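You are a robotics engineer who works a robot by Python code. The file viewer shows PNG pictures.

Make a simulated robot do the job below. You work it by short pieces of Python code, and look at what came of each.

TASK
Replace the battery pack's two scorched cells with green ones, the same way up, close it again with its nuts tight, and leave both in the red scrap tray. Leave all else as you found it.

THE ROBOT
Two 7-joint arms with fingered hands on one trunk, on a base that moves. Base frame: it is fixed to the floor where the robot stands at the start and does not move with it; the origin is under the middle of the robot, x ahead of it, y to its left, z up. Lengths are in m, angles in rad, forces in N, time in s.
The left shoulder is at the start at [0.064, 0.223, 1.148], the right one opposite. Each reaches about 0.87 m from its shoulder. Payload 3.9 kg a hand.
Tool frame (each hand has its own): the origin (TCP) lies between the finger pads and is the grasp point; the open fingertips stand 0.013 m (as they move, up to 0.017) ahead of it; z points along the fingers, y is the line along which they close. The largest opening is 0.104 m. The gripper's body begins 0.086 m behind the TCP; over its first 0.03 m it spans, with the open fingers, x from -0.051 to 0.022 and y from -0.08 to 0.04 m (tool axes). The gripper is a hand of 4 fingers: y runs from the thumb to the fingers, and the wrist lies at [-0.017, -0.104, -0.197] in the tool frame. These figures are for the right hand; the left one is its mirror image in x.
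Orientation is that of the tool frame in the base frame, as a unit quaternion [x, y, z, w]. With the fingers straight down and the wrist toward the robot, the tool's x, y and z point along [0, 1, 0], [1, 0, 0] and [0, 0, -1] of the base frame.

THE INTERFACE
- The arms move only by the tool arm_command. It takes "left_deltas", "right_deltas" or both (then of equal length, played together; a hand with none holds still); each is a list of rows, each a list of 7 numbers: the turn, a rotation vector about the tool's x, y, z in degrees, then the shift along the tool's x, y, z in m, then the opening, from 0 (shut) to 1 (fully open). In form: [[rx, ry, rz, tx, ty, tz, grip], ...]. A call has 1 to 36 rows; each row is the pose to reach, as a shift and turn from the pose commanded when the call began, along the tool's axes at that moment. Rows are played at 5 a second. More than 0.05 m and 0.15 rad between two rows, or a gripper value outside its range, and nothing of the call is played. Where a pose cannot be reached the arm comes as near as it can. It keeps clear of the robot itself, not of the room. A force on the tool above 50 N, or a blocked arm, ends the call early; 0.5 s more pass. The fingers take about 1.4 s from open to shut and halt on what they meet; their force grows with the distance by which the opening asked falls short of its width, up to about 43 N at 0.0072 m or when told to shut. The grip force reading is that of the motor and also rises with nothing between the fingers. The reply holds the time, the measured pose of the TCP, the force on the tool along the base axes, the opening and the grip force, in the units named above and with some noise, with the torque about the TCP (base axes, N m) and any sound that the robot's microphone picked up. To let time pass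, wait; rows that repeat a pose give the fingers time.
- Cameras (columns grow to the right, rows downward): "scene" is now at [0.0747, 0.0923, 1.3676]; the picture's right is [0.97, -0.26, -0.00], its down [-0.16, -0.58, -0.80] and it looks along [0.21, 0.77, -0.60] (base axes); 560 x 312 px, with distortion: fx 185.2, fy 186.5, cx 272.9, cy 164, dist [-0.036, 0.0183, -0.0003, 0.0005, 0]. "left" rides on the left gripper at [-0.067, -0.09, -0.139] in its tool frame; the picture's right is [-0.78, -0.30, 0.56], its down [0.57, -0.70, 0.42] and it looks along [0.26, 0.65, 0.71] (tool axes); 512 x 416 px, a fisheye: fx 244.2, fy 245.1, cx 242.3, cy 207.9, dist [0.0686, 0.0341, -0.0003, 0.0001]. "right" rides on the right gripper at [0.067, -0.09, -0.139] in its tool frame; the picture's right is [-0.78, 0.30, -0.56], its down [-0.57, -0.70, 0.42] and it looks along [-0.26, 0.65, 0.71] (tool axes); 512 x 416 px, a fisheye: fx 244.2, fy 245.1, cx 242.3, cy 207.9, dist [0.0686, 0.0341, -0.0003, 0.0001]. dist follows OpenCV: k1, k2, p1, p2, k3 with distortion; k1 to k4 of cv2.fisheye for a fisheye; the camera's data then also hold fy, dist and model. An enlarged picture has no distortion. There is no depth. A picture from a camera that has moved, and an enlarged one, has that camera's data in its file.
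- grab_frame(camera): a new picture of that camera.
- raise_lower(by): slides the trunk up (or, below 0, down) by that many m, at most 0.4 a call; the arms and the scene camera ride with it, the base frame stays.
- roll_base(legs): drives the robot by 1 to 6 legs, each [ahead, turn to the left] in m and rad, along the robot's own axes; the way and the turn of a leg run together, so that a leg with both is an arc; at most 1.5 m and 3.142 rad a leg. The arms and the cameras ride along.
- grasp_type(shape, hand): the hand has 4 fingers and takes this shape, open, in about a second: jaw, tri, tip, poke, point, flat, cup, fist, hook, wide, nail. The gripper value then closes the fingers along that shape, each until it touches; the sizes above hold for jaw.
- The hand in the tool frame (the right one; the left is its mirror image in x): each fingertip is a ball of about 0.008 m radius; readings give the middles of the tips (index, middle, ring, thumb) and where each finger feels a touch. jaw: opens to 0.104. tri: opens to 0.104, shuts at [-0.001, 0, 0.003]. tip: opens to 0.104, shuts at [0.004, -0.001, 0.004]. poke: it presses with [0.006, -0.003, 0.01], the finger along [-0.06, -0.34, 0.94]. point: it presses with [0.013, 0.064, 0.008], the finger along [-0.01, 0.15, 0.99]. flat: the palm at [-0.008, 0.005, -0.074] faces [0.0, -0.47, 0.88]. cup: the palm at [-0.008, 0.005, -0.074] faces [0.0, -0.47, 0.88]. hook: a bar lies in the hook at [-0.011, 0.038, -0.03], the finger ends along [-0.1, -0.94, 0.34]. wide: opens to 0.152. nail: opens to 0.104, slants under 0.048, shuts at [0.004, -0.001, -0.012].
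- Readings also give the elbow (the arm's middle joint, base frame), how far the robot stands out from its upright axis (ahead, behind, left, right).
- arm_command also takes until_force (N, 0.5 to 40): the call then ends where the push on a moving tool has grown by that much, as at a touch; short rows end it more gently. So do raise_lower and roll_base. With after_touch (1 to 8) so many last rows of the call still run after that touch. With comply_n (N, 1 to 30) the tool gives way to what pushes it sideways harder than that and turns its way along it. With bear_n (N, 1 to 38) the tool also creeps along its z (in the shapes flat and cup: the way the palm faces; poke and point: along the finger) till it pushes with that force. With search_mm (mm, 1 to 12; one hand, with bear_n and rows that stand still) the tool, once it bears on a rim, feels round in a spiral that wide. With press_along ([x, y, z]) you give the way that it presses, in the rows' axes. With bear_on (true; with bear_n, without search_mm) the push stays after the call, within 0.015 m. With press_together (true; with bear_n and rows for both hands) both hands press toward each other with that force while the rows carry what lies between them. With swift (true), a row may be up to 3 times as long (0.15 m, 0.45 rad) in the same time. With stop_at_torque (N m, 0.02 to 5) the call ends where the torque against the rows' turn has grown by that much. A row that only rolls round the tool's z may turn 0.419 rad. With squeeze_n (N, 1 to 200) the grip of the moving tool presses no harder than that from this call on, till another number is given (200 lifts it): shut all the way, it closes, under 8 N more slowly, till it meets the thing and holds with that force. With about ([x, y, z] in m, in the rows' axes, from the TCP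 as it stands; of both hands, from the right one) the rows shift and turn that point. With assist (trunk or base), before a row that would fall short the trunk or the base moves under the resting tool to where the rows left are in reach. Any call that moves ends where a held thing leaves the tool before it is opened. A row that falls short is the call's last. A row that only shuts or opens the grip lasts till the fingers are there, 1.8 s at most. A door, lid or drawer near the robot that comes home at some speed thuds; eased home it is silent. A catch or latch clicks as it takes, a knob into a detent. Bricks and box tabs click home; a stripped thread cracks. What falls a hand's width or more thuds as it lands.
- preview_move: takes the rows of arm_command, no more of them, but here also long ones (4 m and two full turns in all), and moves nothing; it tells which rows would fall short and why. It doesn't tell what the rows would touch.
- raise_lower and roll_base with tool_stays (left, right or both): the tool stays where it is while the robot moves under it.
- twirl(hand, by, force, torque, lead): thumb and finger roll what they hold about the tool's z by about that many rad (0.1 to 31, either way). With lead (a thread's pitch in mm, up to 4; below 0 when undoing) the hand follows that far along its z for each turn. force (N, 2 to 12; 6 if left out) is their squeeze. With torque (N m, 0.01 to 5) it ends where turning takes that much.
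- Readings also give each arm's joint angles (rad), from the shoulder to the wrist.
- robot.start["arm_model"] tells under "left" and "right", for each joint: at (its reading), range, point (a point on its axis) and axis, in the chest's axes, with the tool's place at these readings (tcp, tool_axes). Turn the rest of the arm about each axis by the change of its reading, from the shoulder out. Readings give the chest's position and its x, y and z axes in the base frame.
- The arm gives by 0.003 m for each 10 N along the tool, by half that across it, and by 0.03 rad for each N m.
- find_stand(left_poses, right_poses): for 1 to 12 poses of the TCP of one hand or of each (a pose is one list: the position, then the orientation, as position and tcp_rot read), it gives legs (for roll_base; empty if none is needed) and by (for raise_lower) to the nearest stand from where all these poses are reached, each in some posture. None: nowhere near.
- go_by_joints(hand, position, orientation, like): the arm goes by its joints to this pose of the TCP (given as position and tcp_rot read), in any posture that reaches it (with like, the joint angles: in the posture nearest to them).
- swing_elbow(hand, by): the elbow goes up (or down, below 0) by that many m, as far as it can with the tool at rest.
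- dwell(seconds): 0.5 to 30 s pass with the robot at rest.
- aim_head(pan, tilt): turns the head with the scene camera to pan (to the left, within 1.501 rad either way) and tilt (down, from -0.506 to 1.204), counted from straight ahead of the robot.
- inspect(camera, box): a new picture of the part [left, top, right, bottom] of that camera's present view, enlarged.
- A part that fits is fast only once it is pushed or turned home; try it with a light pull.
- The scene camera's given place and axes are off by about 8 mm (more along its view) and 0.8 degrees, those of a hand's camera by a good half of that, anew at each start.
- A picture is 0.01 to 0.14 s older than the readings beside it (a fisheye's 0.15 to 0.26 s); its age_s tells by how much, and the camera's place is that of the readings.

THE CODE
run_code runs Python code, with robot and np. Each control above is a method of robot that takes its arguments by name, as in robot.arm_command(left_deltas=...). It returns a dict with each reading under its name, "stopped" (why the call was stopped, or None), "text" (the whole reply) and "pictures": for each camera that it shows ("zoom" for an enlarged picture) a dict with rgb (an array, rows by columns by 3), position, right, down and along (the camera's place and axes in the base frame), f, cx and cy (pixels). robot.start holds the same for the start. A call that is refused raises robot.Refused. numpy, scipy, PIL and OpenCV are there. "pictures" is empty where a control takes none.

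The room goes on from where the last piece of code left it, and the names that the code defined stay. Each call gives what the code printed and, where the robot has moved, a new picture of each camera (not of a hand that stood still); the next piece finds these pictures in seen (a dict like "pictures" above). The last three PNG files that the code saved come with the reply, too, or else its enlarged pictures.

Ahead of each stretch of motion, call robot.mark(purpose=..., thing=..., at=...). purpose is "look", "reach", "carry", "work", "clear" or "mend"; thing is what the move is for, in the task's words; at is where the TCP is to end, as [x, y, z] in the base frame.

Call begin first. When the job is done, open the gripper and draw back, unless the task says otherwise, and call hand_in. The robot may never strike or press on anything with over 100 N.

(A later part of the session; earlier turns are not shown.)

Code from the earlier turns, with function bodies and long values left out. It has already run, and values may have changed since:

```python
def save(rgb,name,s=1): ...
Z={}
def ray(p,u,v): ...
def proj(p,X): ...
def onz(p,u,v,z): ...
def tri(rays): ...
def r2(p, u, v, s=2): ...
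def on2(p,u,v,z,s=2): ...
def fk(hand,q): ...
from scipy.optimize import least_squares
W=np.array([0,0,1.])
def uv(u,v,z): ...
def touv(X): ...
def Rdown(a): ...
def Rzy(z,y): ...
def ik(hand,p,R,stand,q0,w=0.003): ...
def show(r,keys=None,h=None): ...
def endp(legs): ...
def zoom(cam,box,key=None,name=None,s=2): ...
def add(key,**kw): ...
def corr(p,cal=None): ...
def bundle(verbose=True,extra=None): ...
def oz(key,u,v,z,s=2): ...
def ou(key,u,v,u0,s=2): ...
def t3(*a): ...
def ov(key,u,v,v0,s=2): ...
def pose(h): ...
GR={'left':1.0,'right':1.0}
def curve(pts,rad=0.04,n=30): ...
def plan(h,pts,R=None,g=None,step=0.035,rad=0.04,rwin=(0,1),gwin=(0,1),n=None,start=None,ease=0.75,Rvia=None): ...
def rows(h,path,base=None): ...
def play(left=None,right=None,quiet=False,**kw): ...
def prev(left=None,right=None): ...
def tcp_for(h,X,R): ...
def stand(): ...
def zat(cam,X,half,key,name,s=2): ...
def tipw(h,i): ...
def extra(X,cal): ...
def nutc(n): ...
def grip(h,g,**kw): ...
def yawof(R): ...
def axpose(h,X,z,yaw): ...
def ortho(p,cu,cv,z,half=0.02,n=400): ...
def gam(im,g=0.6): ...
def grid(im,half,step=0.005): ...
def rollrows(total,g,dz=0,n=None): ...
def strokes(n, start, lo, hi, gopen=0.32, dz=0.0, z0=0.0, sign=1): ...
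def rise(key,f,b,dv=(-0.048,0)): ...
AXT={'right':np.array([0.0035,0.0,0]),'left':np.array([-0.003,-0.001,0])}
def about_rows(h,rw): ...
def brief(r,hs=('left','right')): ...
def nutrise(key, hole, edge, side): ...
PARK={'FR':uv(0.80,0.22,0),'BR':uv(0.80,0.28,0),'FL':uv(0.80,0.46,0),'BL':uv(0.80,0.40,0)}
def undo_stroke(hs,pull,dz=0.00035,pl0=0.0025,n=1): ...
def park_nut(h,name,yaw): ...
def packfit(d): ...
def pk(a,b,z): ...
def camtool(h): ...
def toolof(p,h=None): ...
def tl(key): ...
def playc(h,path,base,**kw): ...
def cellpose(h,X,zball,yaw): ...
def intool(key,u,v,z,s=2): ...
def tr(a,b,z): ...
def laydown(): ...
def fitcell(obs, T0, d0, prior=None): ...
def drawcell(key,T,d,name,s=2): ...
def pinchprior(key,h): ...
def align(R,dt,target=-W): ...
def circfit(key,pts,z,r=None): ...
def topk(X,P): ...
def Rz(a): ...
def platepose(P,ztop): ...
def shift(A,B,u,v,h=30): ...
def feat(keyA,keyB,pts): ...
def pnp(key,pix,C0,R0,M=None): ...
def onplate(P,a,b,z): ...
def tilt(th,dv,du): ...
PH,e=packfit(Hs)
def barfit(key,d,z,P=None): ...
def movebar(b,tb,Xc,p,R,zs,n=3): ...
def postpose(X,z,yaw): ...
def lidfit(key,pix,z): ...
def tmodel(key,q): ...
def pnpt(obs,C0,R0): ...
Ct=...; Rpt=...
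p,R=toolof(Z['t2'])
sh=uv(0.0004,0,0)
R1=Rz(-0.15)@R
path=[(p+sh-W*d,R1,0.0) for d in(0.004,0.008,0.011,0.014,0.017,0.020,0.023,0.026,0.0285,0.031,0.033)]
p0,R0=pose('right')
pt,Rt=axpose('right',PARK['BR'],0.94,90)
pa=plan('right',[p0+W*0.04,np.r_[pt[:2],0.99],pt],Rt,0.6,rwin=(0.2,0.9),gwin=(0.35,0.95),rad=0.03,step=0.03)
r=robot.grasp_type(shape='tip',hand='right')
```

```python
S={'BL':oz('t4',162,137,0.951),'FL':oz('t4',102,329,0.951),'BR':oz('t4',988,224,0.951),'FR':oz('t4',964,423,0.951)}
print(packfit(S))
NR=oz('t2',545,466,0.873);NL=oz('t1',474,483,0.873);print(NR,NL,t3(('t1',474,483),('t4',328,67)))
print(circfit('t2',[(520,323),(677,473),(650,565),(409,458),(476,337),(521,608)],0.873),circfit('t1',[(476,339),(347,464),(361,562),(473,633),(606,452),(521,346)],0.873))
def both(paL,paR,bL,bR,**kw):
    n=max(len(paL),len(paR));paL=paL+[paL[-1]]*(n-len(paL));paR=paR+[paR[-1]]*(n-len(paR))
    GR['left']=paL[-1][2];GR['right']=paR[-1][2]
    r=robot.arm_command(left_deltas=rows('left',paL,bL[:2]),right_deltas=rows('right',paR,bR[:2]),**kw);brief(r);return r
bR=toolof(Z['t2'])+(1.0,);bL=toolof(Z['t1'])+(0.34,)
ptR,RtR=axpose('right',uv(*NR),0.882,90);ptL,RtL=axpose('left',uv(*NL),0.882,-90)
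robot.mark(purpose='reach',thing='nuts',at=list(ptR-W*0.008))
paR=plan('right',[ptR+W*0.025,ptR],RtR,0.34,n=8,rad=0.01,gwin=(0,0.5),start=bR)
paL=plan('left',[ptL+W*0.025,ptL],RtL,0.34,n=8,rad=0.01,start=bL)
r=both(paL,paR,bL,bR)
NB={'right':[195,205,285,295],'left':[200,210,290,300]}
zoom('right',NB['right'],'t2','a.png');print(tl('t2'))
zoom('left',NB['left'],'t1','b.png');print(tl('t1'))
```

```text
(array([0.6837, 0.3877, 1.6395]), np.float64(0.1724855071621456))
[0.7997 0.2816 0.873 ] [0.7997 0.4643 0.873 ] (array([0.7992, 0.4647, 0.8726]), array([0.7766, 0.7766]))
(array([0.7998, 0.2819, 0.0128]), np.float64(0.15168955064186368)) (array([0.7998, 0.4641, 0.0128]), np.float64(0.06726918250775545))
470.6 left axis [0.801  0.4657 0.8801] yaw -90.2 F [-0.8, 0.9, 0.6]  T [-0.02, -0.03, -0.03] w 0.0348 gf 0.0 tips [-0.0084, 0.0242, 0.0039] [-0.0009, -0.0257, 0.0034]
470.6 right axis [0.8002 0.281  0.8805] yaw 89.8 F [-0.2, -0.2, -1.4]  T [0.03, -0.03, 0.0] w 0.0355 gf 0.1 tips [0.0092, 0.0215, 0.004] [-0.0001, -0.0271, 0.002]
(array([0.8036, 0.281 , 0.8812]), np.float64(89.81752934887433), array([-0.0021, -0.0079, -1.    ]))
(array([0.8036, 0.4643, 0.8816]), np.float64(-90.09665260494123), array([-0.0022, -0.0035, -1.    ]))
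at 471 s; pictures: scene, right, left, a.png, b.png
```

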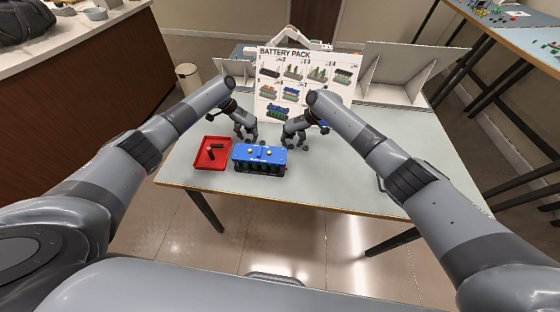

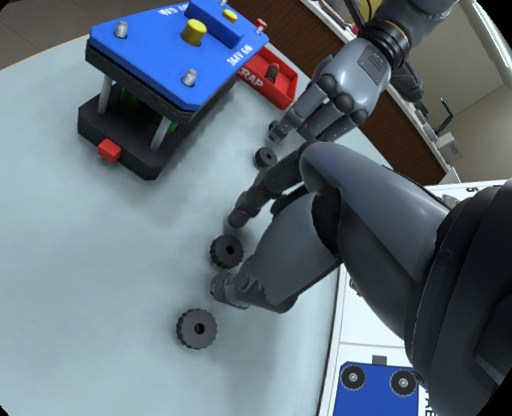

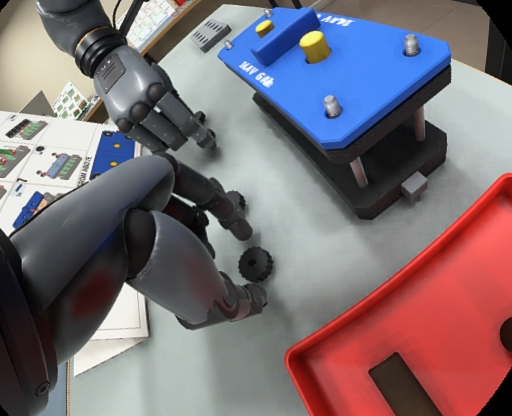

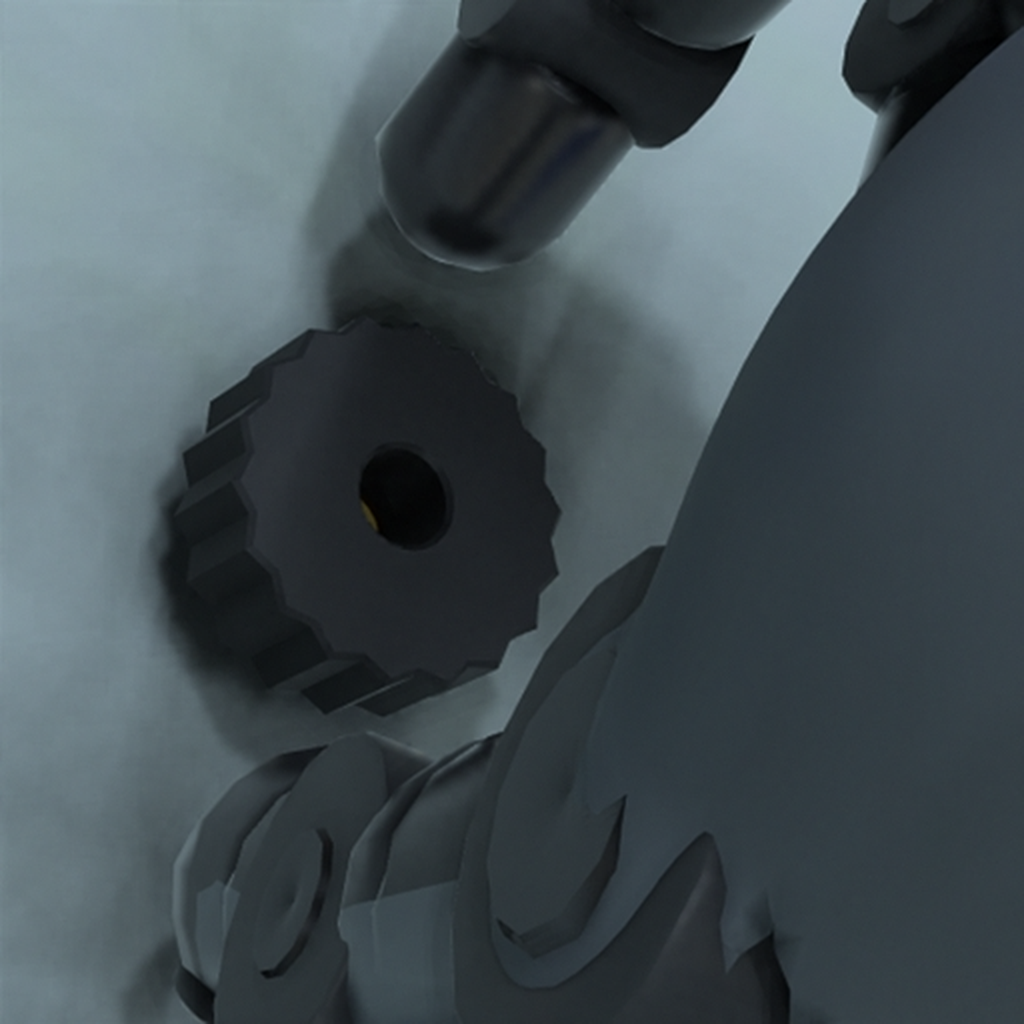

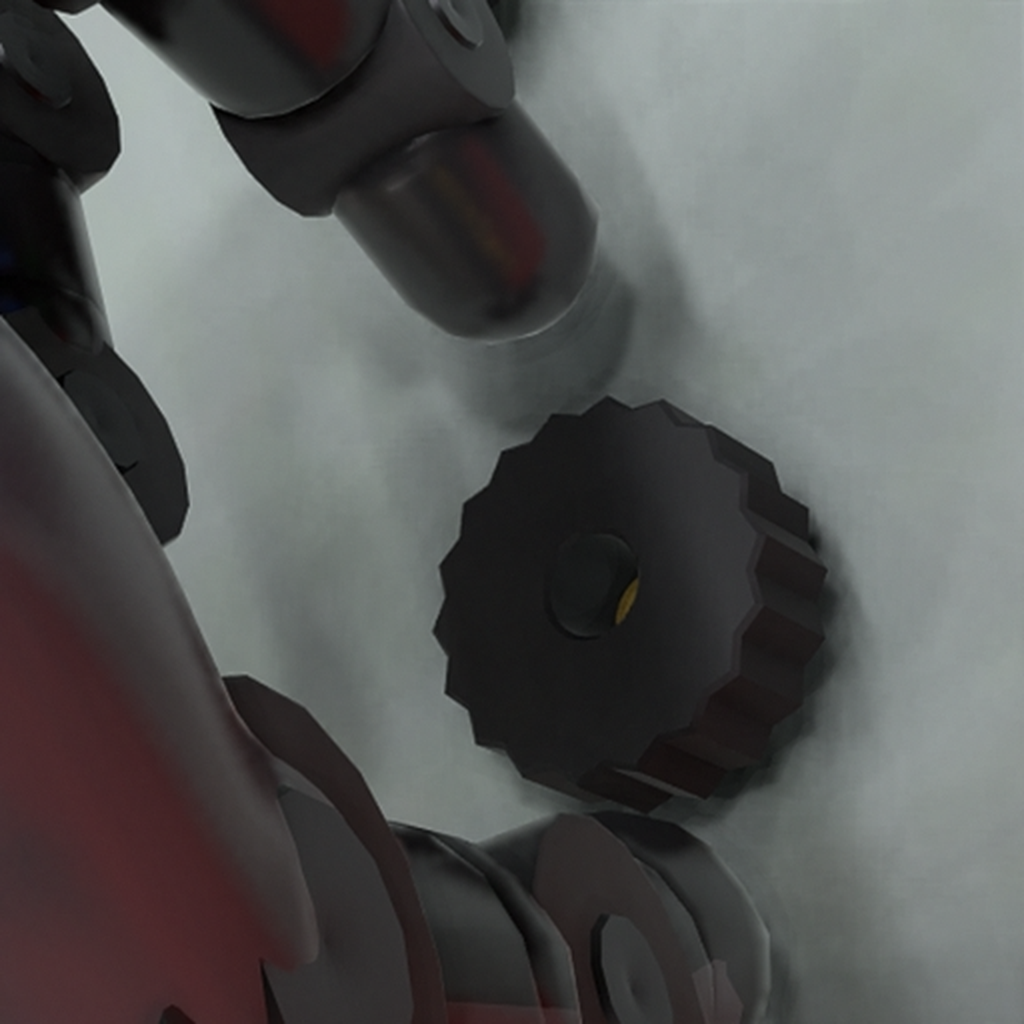

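```python
print(AXT)
print(intool('t2',406,496,0.8735),intool('t1',592,584,0.8735))
NR=oz('t2',406,496,0.8735);NL=oz('t1',592,584,0.8735);print(NR,NL)
bR=toolof(Z['t2']);bL=toolof(Z['t1'])
def nutpose(h,X,z,yaw):
    R=Rdown(yaw);return np.array([X[0],X[1],z])-R@np.r_[AXT[h][:2],0],R
ptR,RtR=nutpose('right',uv(*NR),0.8745,90);ptL,RtL=nutpose('left',uv(*NL),0.8745,-90)
paR=[(ptR+W*0.003,RtR,0.32),(ptR,RtR,0.32),(ptR,RtR,0.0)];paL=[(ptL+W*0.003,RtL,0.32),(ptL,RtL,0.32),(ptL,RtL,0.0)]
r=both(paL,paR,bL,bR,squeeze_n=4);print(r.get('left_touch'),r.get('right_touch'))
zoom('right',NB['right'],'t2','a.png');print(tl('t2'))
zoom('left',NB['left'],'t1','b.png');print(tl('t1'))
```

```text
{'right': array([0.0035, 0.    , 0.    ]), 'left': array([-0.003, -0.001,  0.   ])}
[ 0.0037 -0.0008  0.0077] [-0.0044 -0.002   0.0081]
[0.7999 0.2802 0.8735] [0.7992 0.4663 0.8735]
472.7 left axis [0.7992 0.4663 0.8734] yaw -90.2 F [0.8, 0.6, 0.8]  T [0.0, 0.04, -0.04] w 0.0179 gf 4.2 tips [-0.0081, 0.0161, 0.0045] [0.0009, -0.0183, 0.0033]
472.7 right axis [0.7977 0.2794 0.8733] yaw 89.8 F [-0.9, 0.0, -0.3]  T [0.02, 0.01, 0.03] w 0.0217 gf 3.7 tips [0.008, 0.0157, 0.0033] [0.0003, -0.0201, 0.0029]
[[-0.0069, 0.0112, 0.0038], None, None, [-0.0013, -0.012, 0.0032]] [[0.0068, 0.011, 0.0037], None, None, [0.0025, -0.0131, 0.0025]]
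(array([0.8017, 0.2804, 0.8732]), np.float64(89.72446184214081), array([ 0.0049,  0.0027, -1.    ]))
(array([0.8016, 0.4644, 0.8747]), np.float64(-90.13046988197782), array([-0.0014, -0.0029, -1.    ]))
at 473 s; pictures: scene, right, left, a.png, b.png
```

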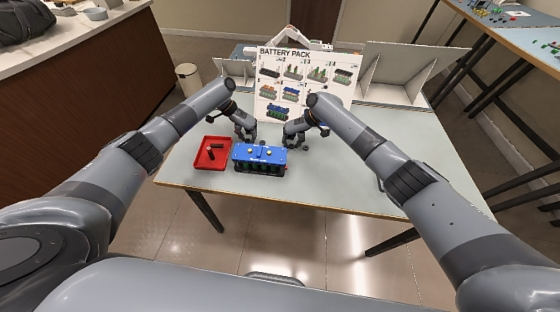

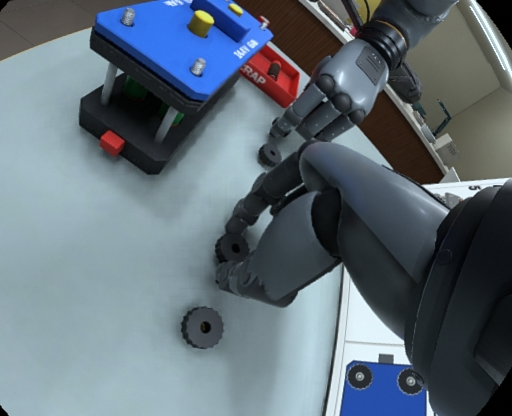

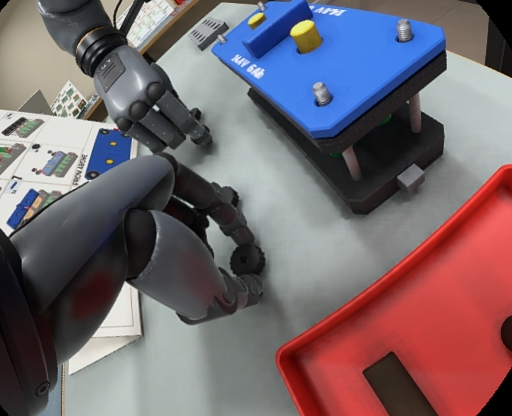

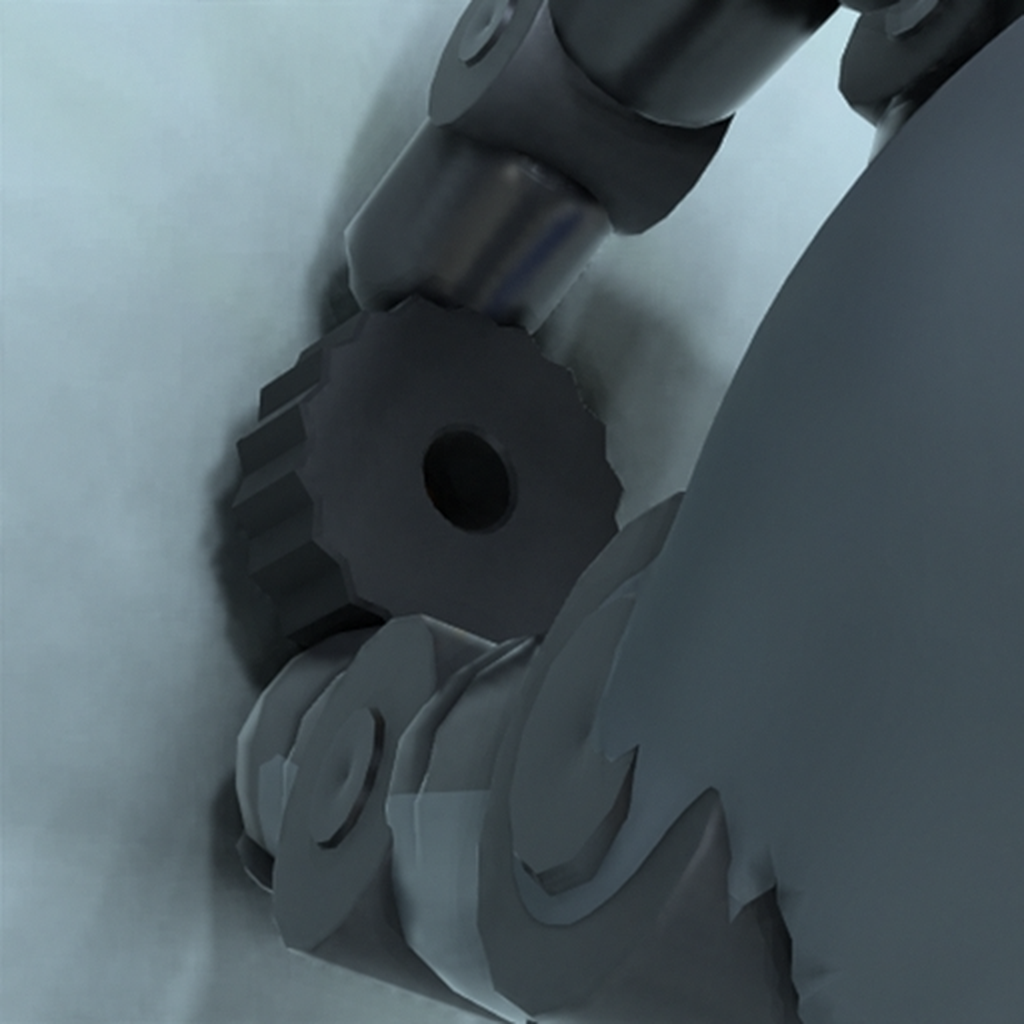

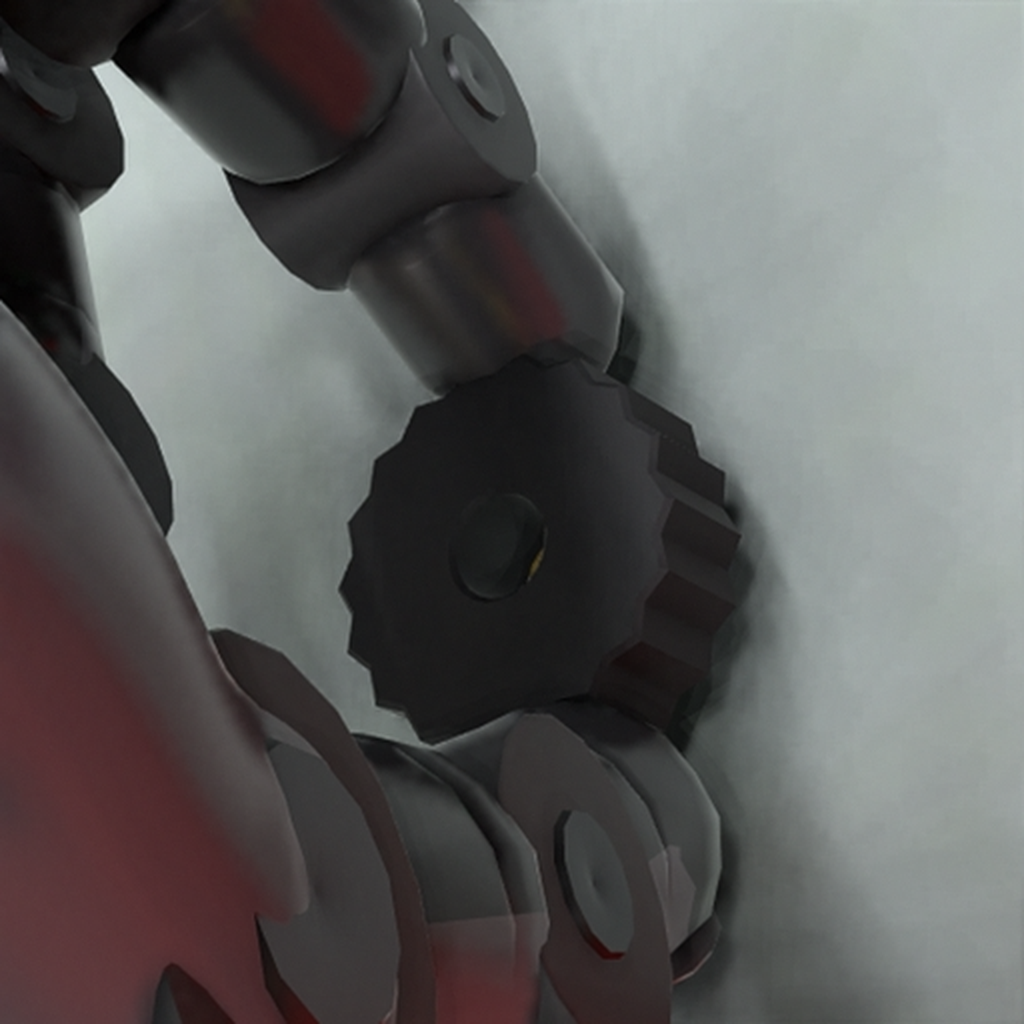

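```python
RN=0.01285
def nutfit(key,hole,teeth,C0,free=False):
    p,R=toolof(Z[key]);c=corr(Z[key])
    rays=[(R.T@(o-p),R.T@d) for o,d in[r2(c,*q) for q in[hole]+teeth]]
    def f(x):
        n=np.array([x[3],x[4],1.0]) if free else np.array([0,0,1.0]);n/=np.linalg.norm(n);C=x[:3];out=list(np.cross(C-rays[0][0],rays[0][1]))
        for o,d in rays[1:]:
            X=o+d*((C-o)@n)/(d@n);out.append(np.linalg.norm(X-C)-RN)
        return np.array(out)*1000
    s=least_squares(f,np.r_[C0,0,0],x_scale=[1e-3]*3+[1e-2]*2);return s.x,np.sqrt(np.mean(s.fun**2))
TR=[(417,297),(622,492),(605,430),(571,371),(313,538),(300,475),(300,408),(352,598)]
TL=[(340,592),(349,524),(376,463),(417,408),(349,653),(377,705),(431,743),(655,473),(664,540),(644,609)]
print(nutfit('t2',(470,478),TR,[0.0035,0,0]),intool('t2',470,478,0.8735))
print(nutfit('t1',(499,546),TL,[-0.0035,0,0]),intool('t1',499,546,0.8735))
Z['nR0']=Z['t2'];Z['nL0']=Z['t1']
PK=np.array([0.6836,0.3876,1.62])
ST={'FL':pk(-0.024,0.08,0.951),'BL':pk(0.024,0.08,0.951),'FR':pk(-0.024,-0.08,0.951),'BR':pk(0.024,-0.08,0.951)}
bR=toolof(Z['t2'])+(0.0,);bL=toolof(Z['t1'])+(0.0,)
ptR,RtR=nutpose('right',ST['BR'],0.984,149);ptL,RtL=nutpose('left',ST['FL'],0.984,-6)
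robot.mark(purpose='carry',thing='nuts',at=list(ptR-W*0.022))
paR=plan('right',[np.r_[bR[0][:2],0.992],np.r_[ptR[:2],0.992],ptR],RtR,0.0,n=22,rad=0.03,rwin=(0.2,0.95),start=bR)
paL=plan('left',[np.r_[bL[0][:2],0.992],np.r_[ptL[:2],0.992],ptL],RtL,0.0,n=22,rad=0.03,rwin=(0.2,0.95),start=bL)
print(robot.preview_move(left_deltas=rows('left',paL,bL[:2]),right_deltas=rows('right',paR,bR[:2]))['text'])
```

```text
(array([ 0.0024, -0.0005,  0.002 ,  0.    ,  0.    ]), np.float64(0.10077163765703837)) [ 0.0032 -0.0019 -0.0003]
(array([-0.0003,  0.0023,  0.0048,  0.    ,  0.    ]), np.float64(0.13527808188761734)) [-0.0023  0.      0.0012]
every row is in reach
left fingertips at the last pose, as now bent (base frame): [[0.586, 0.568, 0.978], [0.563, 0.585, 1.034], [0.559, 0.604, 1.041], [0.55, 0.574, 0.98]]
right fingertips at the last pose, as now bent (base frame): [[0.631, 0.426, 0.981], [0.655, 0.437, 1.034], [0.666, 0.453, 1.042], [0.667, 0.42, 0.983]]
at 473 s; pictures: scene
```

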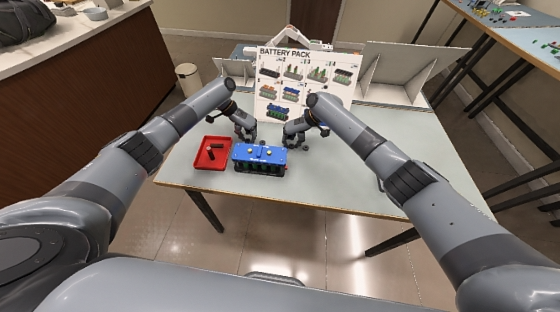

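```python
r=both(paL,paR,bL,bR);print(r.get('left_touch'),r.get('right_touch'))
NB2={'right':[180,205,280,305],'left':[205,215,305,315]}
zoom('right',NB2['right'],'t2','a.png');print(tl('t2'))
zoom('left',NB2['left'],'t1','b.png');print(tl('t1'))
zat('scene',pk(0,0.0,0.955),30,'t4','c.png');
```

```text
477.5 left axis [0.6573 0.4666 0.9831] yaw -5.9 F [0.2, 0.3, -1.1]  T [0.0, 0.0, -0.03] w 0.0171 gf 3.6 tips [-0.0081, 0.0161, 0.0045] [0.0009, -0.0183, 0.0033]
477.5 right axis [0.7109 0.308  0.9853] yaw 149.4 F [0.2, 0.3, 0.0]  T [-0.02, -0.01, 0.02] w 0.0217 gf 3.7 tips [0.008, 0.0157, 0.0033] [-0.0002, -0.0189, 0.0025]
[[-0.0076, 0.012, 0.0048], None, None, [-0.0006, -0.0121, 0.0025]] [[0.0072, 0.0111, 0.0044], None, None, [0.002, -0.013, 0.0035]]
(array([0.7124, 0.3114, 0.9847]), np.float64(149.23025177163447), array([-0.008 ,  0.0014, -1.    ]))
(array([0.6588, 0.4704, 0.983 ]), np.float64(-5.8774985615902535), array([ 0.004 ,  0.0093, -0.9999]))
at 478 s; pictures: scene, right, left, a.png, b.png, c.png
```

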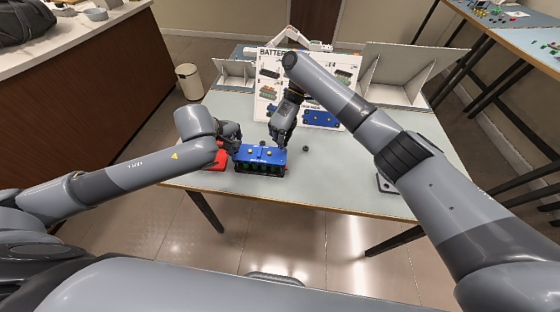

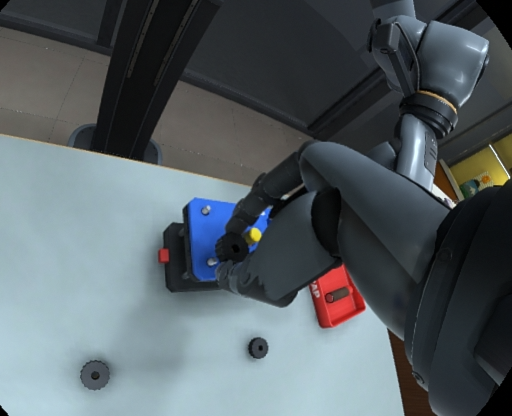

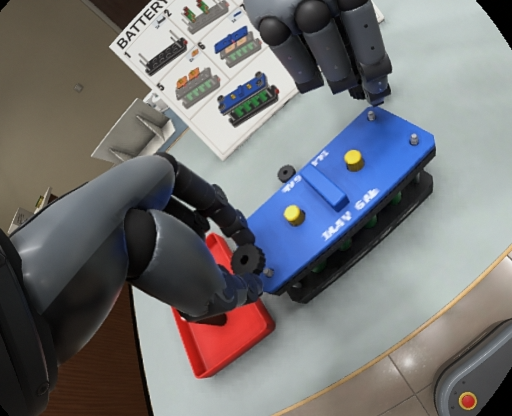

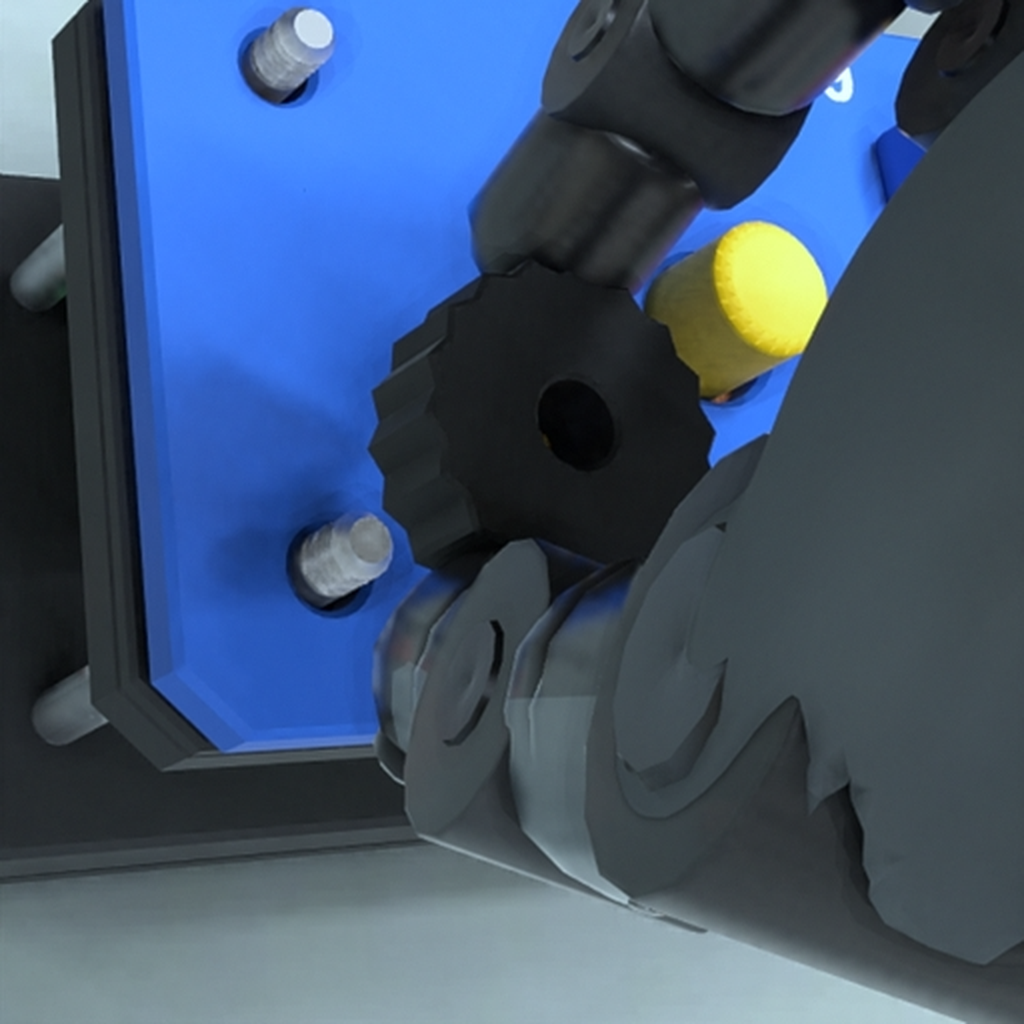

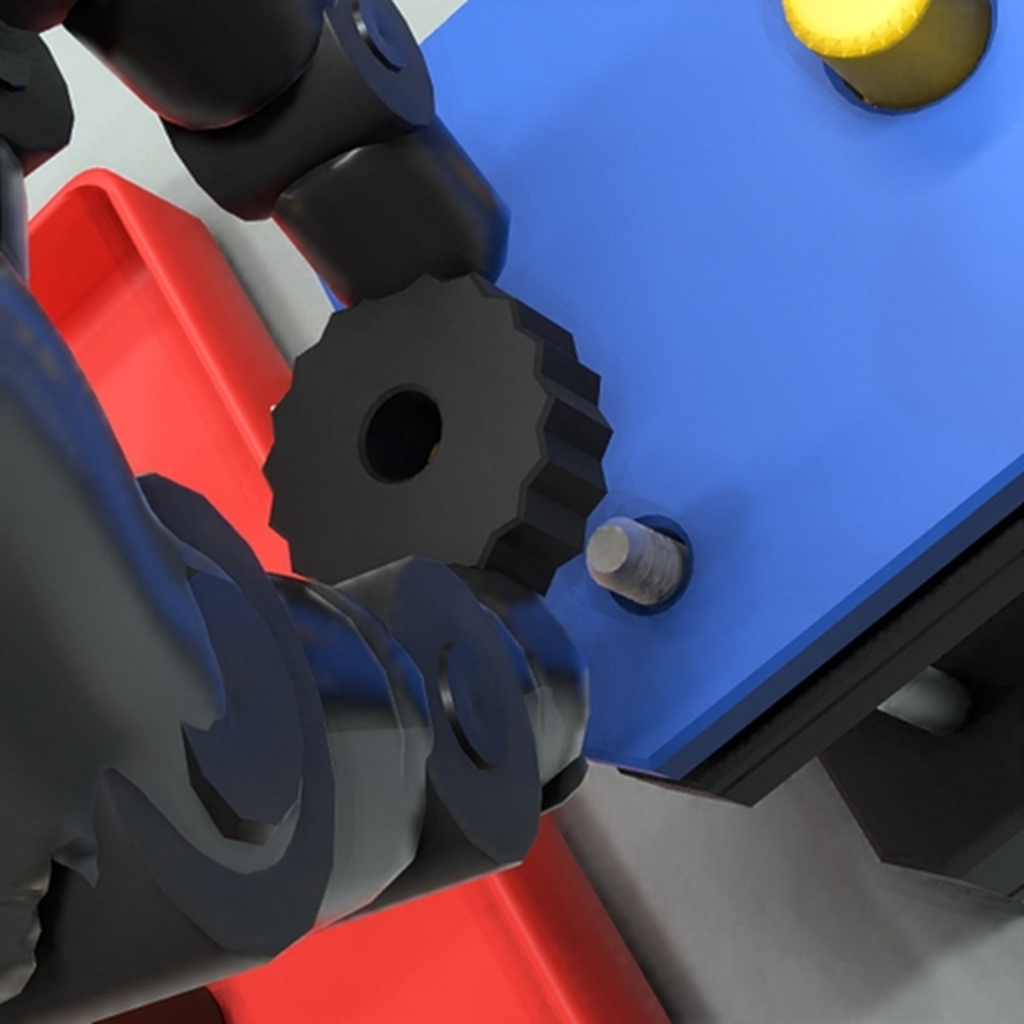

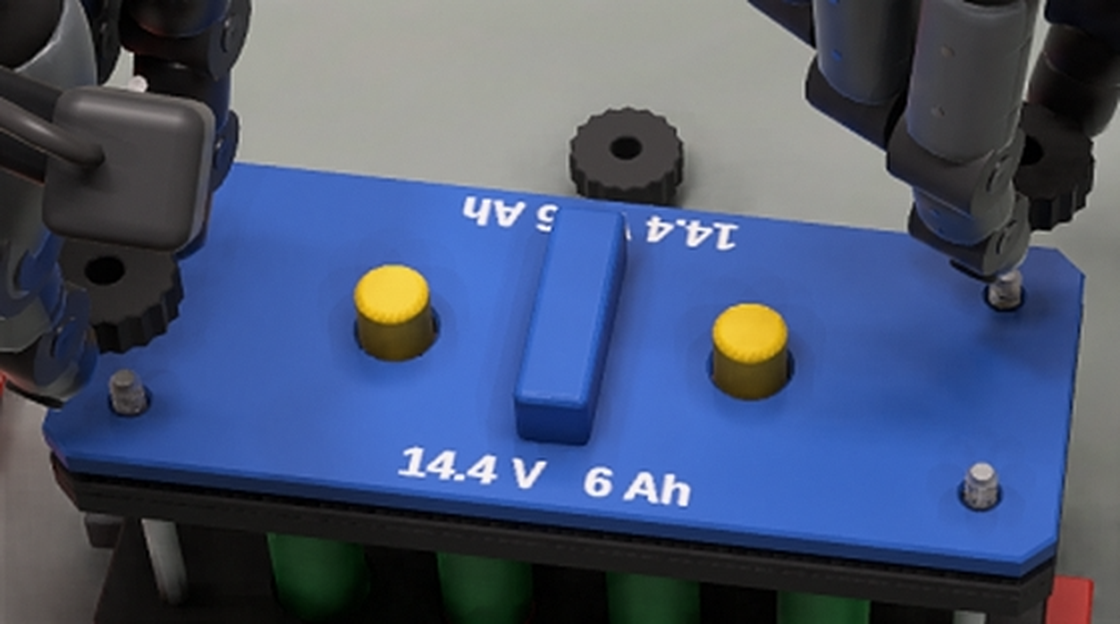

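```python
nL=t3(('t1',401,434),('t4',104,269));sL=t3(('t1',608,547),('t4',124,378))
nR=t3(('t2',579,424),('t4',1026,152));sR=t3(('t2',371,541),('t4',1005,274));sR2=t3(('t2',313,28),('t4',982,471))
print('L',nL,sL,(sL[0]-nL[0])*1000);print('R',nR,sR,sR2,(sR[0]-nR[0])*1000)
for key,q,s,zt in(('t1',(401,434),(608,547),0.0012),('t2',(579,424),(371,541),-0.0003)):
    p,R=toolof(Z[key]);n=oz(key,*q,p[2]-zt);st=oz(key,*s,0.951);print(n,st,(st-n)*1000,intool(key,*q,p[2]-zt))
def tiltfit(key0,T0,hole0,z0,key,T1,hole1):
    # model from the level picture; pose in the tool now
    p0,R0=toolof(Z[key0]);M=[R0.T@(on2(corr(Z[key0]),*q,z0)-p0) for q in[hole0]+T0];C0=M[0];M=[m-C0 for m in M]
    C,Rq=pnpt([(key,m,q) for m,q in zip(M,[hole1]+T1)],C0,np.eye(3));n=Rq@R0.T@-W
    p,R=toolof(Z[key]);return C,n,touv(R@n)
print(tiltfit('nL0',[(340,592),(349,524),(376,463),(417,408),(349,653),(377,705),(655,473),(664,540),(644,609)],(499,546),0.8735,'t1',[(263,470),(272,411),(297,359),(334,313),(270,524),(291,569),(540,372),(545,431),(527,490)],(401,434)))
```

```text
L (array([0.654 , 0.4646, 0.9872]), array([0.8333, 0.8333])) (array([0.6577, 0.4677, 0.9507]), array([0.8921, 0.8921])) [  3.6505   3.1182 -36.5271]
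R (array([0.7118, 0.3075, 0.9839]), array([0.8337, 0.8337])) (array([0.7112, 0.3091, 0.9494]), array([0.611, 0.611])) (array([0.6631, 0.3075, 0.9499]), array([0.5596, 0.5596])) [ -0.5922   1.5516 -34.4706]
[0.6582 0.4677 0.9818] [0.6576 0.4686 0.951 ] [ -0.5704   0.8471 -30.8363] [-0.0027 -0.0003  0.0012]
[0.7124 0.3076 0.985 ] [0.7118 0.3088 0.951 ] [ -0.5845   1.1555 -33.9915] [ 0.0032 -0.0019 -0.0003]
rms mm 0.03469896271101631
(array([-0.0021,  0.0006,  0.0026]), array([ 0.0151, -0.0272,  0.9995]), array([-0.0215,  0.0271, -0.9994]))
at 478 s; pictures: none, as the robot has not moved
```

```python
for z in(0.981,0.982,0.983,0.984):
    print(z,'scene',(oz('t4',124,378,0.951)-oz('t4',104,269,z))*1000,'left',(oz('t1',608,547,0.951)-oz('t1',401,434,z))*1000)
zat('scene',ST['FL']+W*0.015,12,'t5','a.png')
zat('left',ST['BR']+W*0.015,25,'t3','b.png');
```

```text
0.981 scene [ -1.0995   0.551  -30.    ] left [ -1.1351   0.4964 -30.    ]
0.982 scene [ -0.3051   0.9282 -31.    ] left [ -0.4599   0.9157 -31.    ]
0.983 scene [  0.4893   1.3055 -32.    ] left [  0.2153   1.3349 -32.    ]
0.984 scene [  1.2838   1.6828 -33.    ] left [  0.8905   1.7541 -33.    ]
at 478 s; pictures: a.png, b.png
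```

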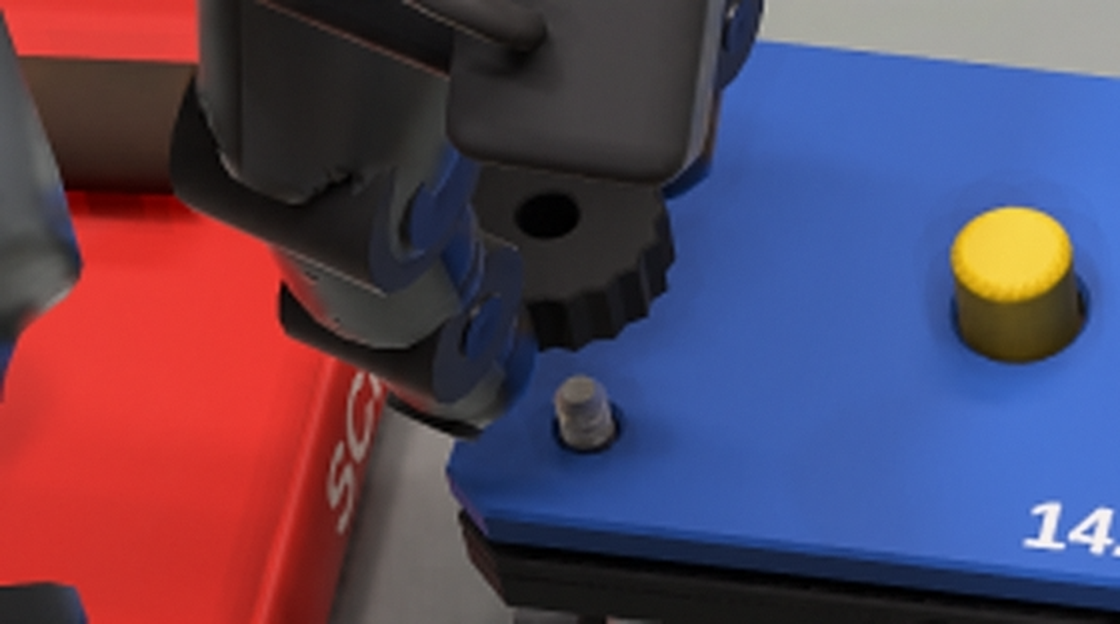

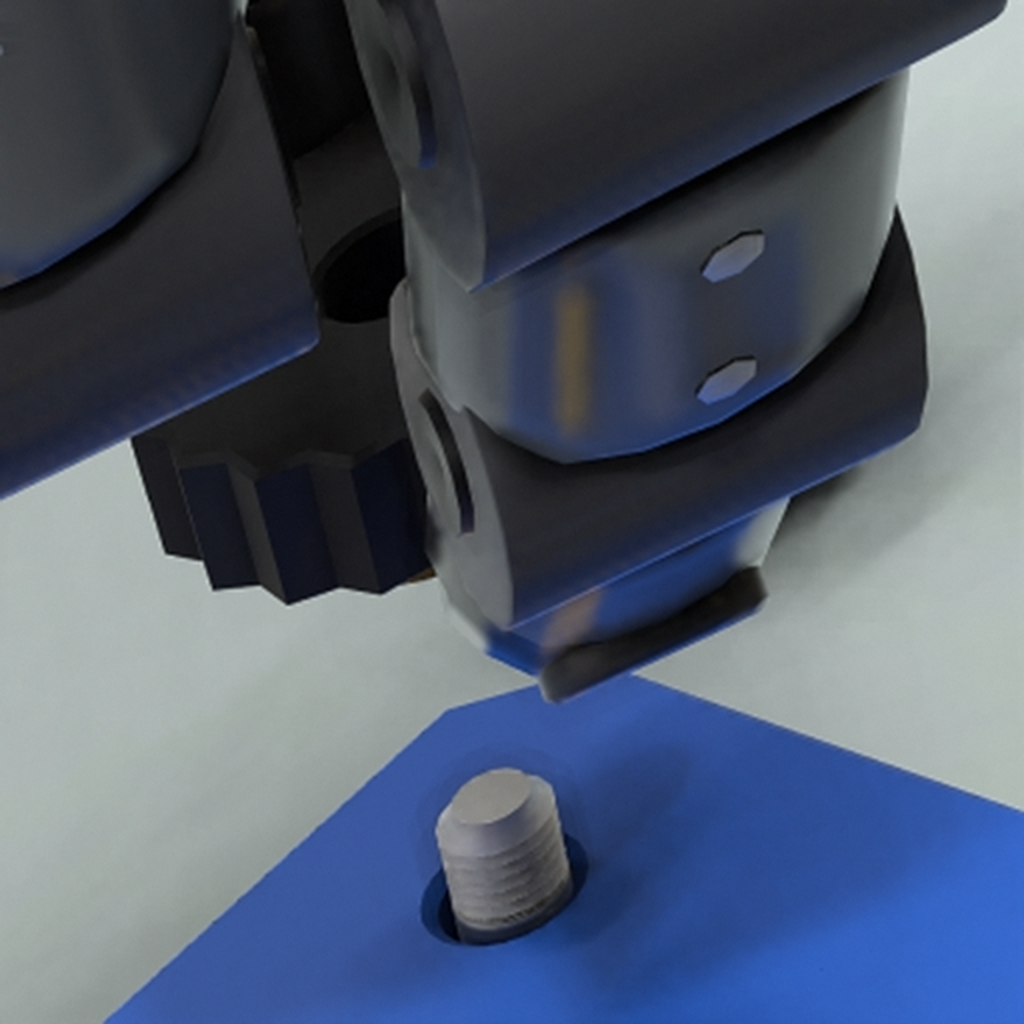

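```python
bR=toolof(Z['t2']);bL=toolof(Z['t1'])
shR=uv(-0.0006,0.0013,0);shL=uv(-0.0001,0.0011,0)
zs=(0.979,0.974,0.970,0.967,0.965,0.9635,0.962,0.9605,0.959)
paR=[(np.r_[(bR[0]+shR)[:2],z],bR[1],0.0) for z in zs];paL=[(np.r_[(bL[0]+shL)[:2],z+0.0005],bL[1],0.0) for z in zs]
r=both(paL,paR,bL,bR,until_force=2.0);print(r.get('left_touch'),r.get('right_touch'))
zoom('right',NB2['right'],'t2','a.png');print(tl('t2'))
zoom('left',NB2['left'],'t1','b.png');print(tl('t1'))
zat('scene',pk(0,0.0,0.955),30,'t4','c.png');
```

```text
479.7 left axis [0.6566 0.467  0.9642] yaw -5.9 F [0.6, -0.7, -1.4]  T [0.04, 0.01, 0.04] w 0.0175 gf 4.6 tips [-0.008, 0.017, 0.0043] [0.0002, -0.0186, 0.0029]
479.7 right axis [0.7094 0.3084 0.9624] yaw 149.1 F [-0.8, 0.2, -1.6]  T [0.0, 0.02, -0.04] w 0.0216 gf 4.0 tips [0.008, 0.0157, 0.0033] [-0.0002, -0.0189, 0.0025]
STOPPED stopped in row 8 (left hand): the force on the tool changed by as much as was asked; the commanded pose now lies on the row's line, as far along as the tool got
[[-0.007, 0.0106, 0.0037], None, None, [-0.002, -0.0125, 0.0034]] [[0.0071, 0.0107, 0.0039], None, None, [0.0017, -0.0129, 0.0011]]
(array([0.7105, 0.3113, 0.9628]), np.float64(149.2801168915343), array([-0.0009,  0.0017, -1.    ]))
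(array([0.6582, 0.4703, 0.964 ]), np.float64(-5.92755374337415), array([ 0.0029,  0.0074, -1.    ]))
at 480 s; pictures: scene, right, left, a.png, b.png, c.png
```

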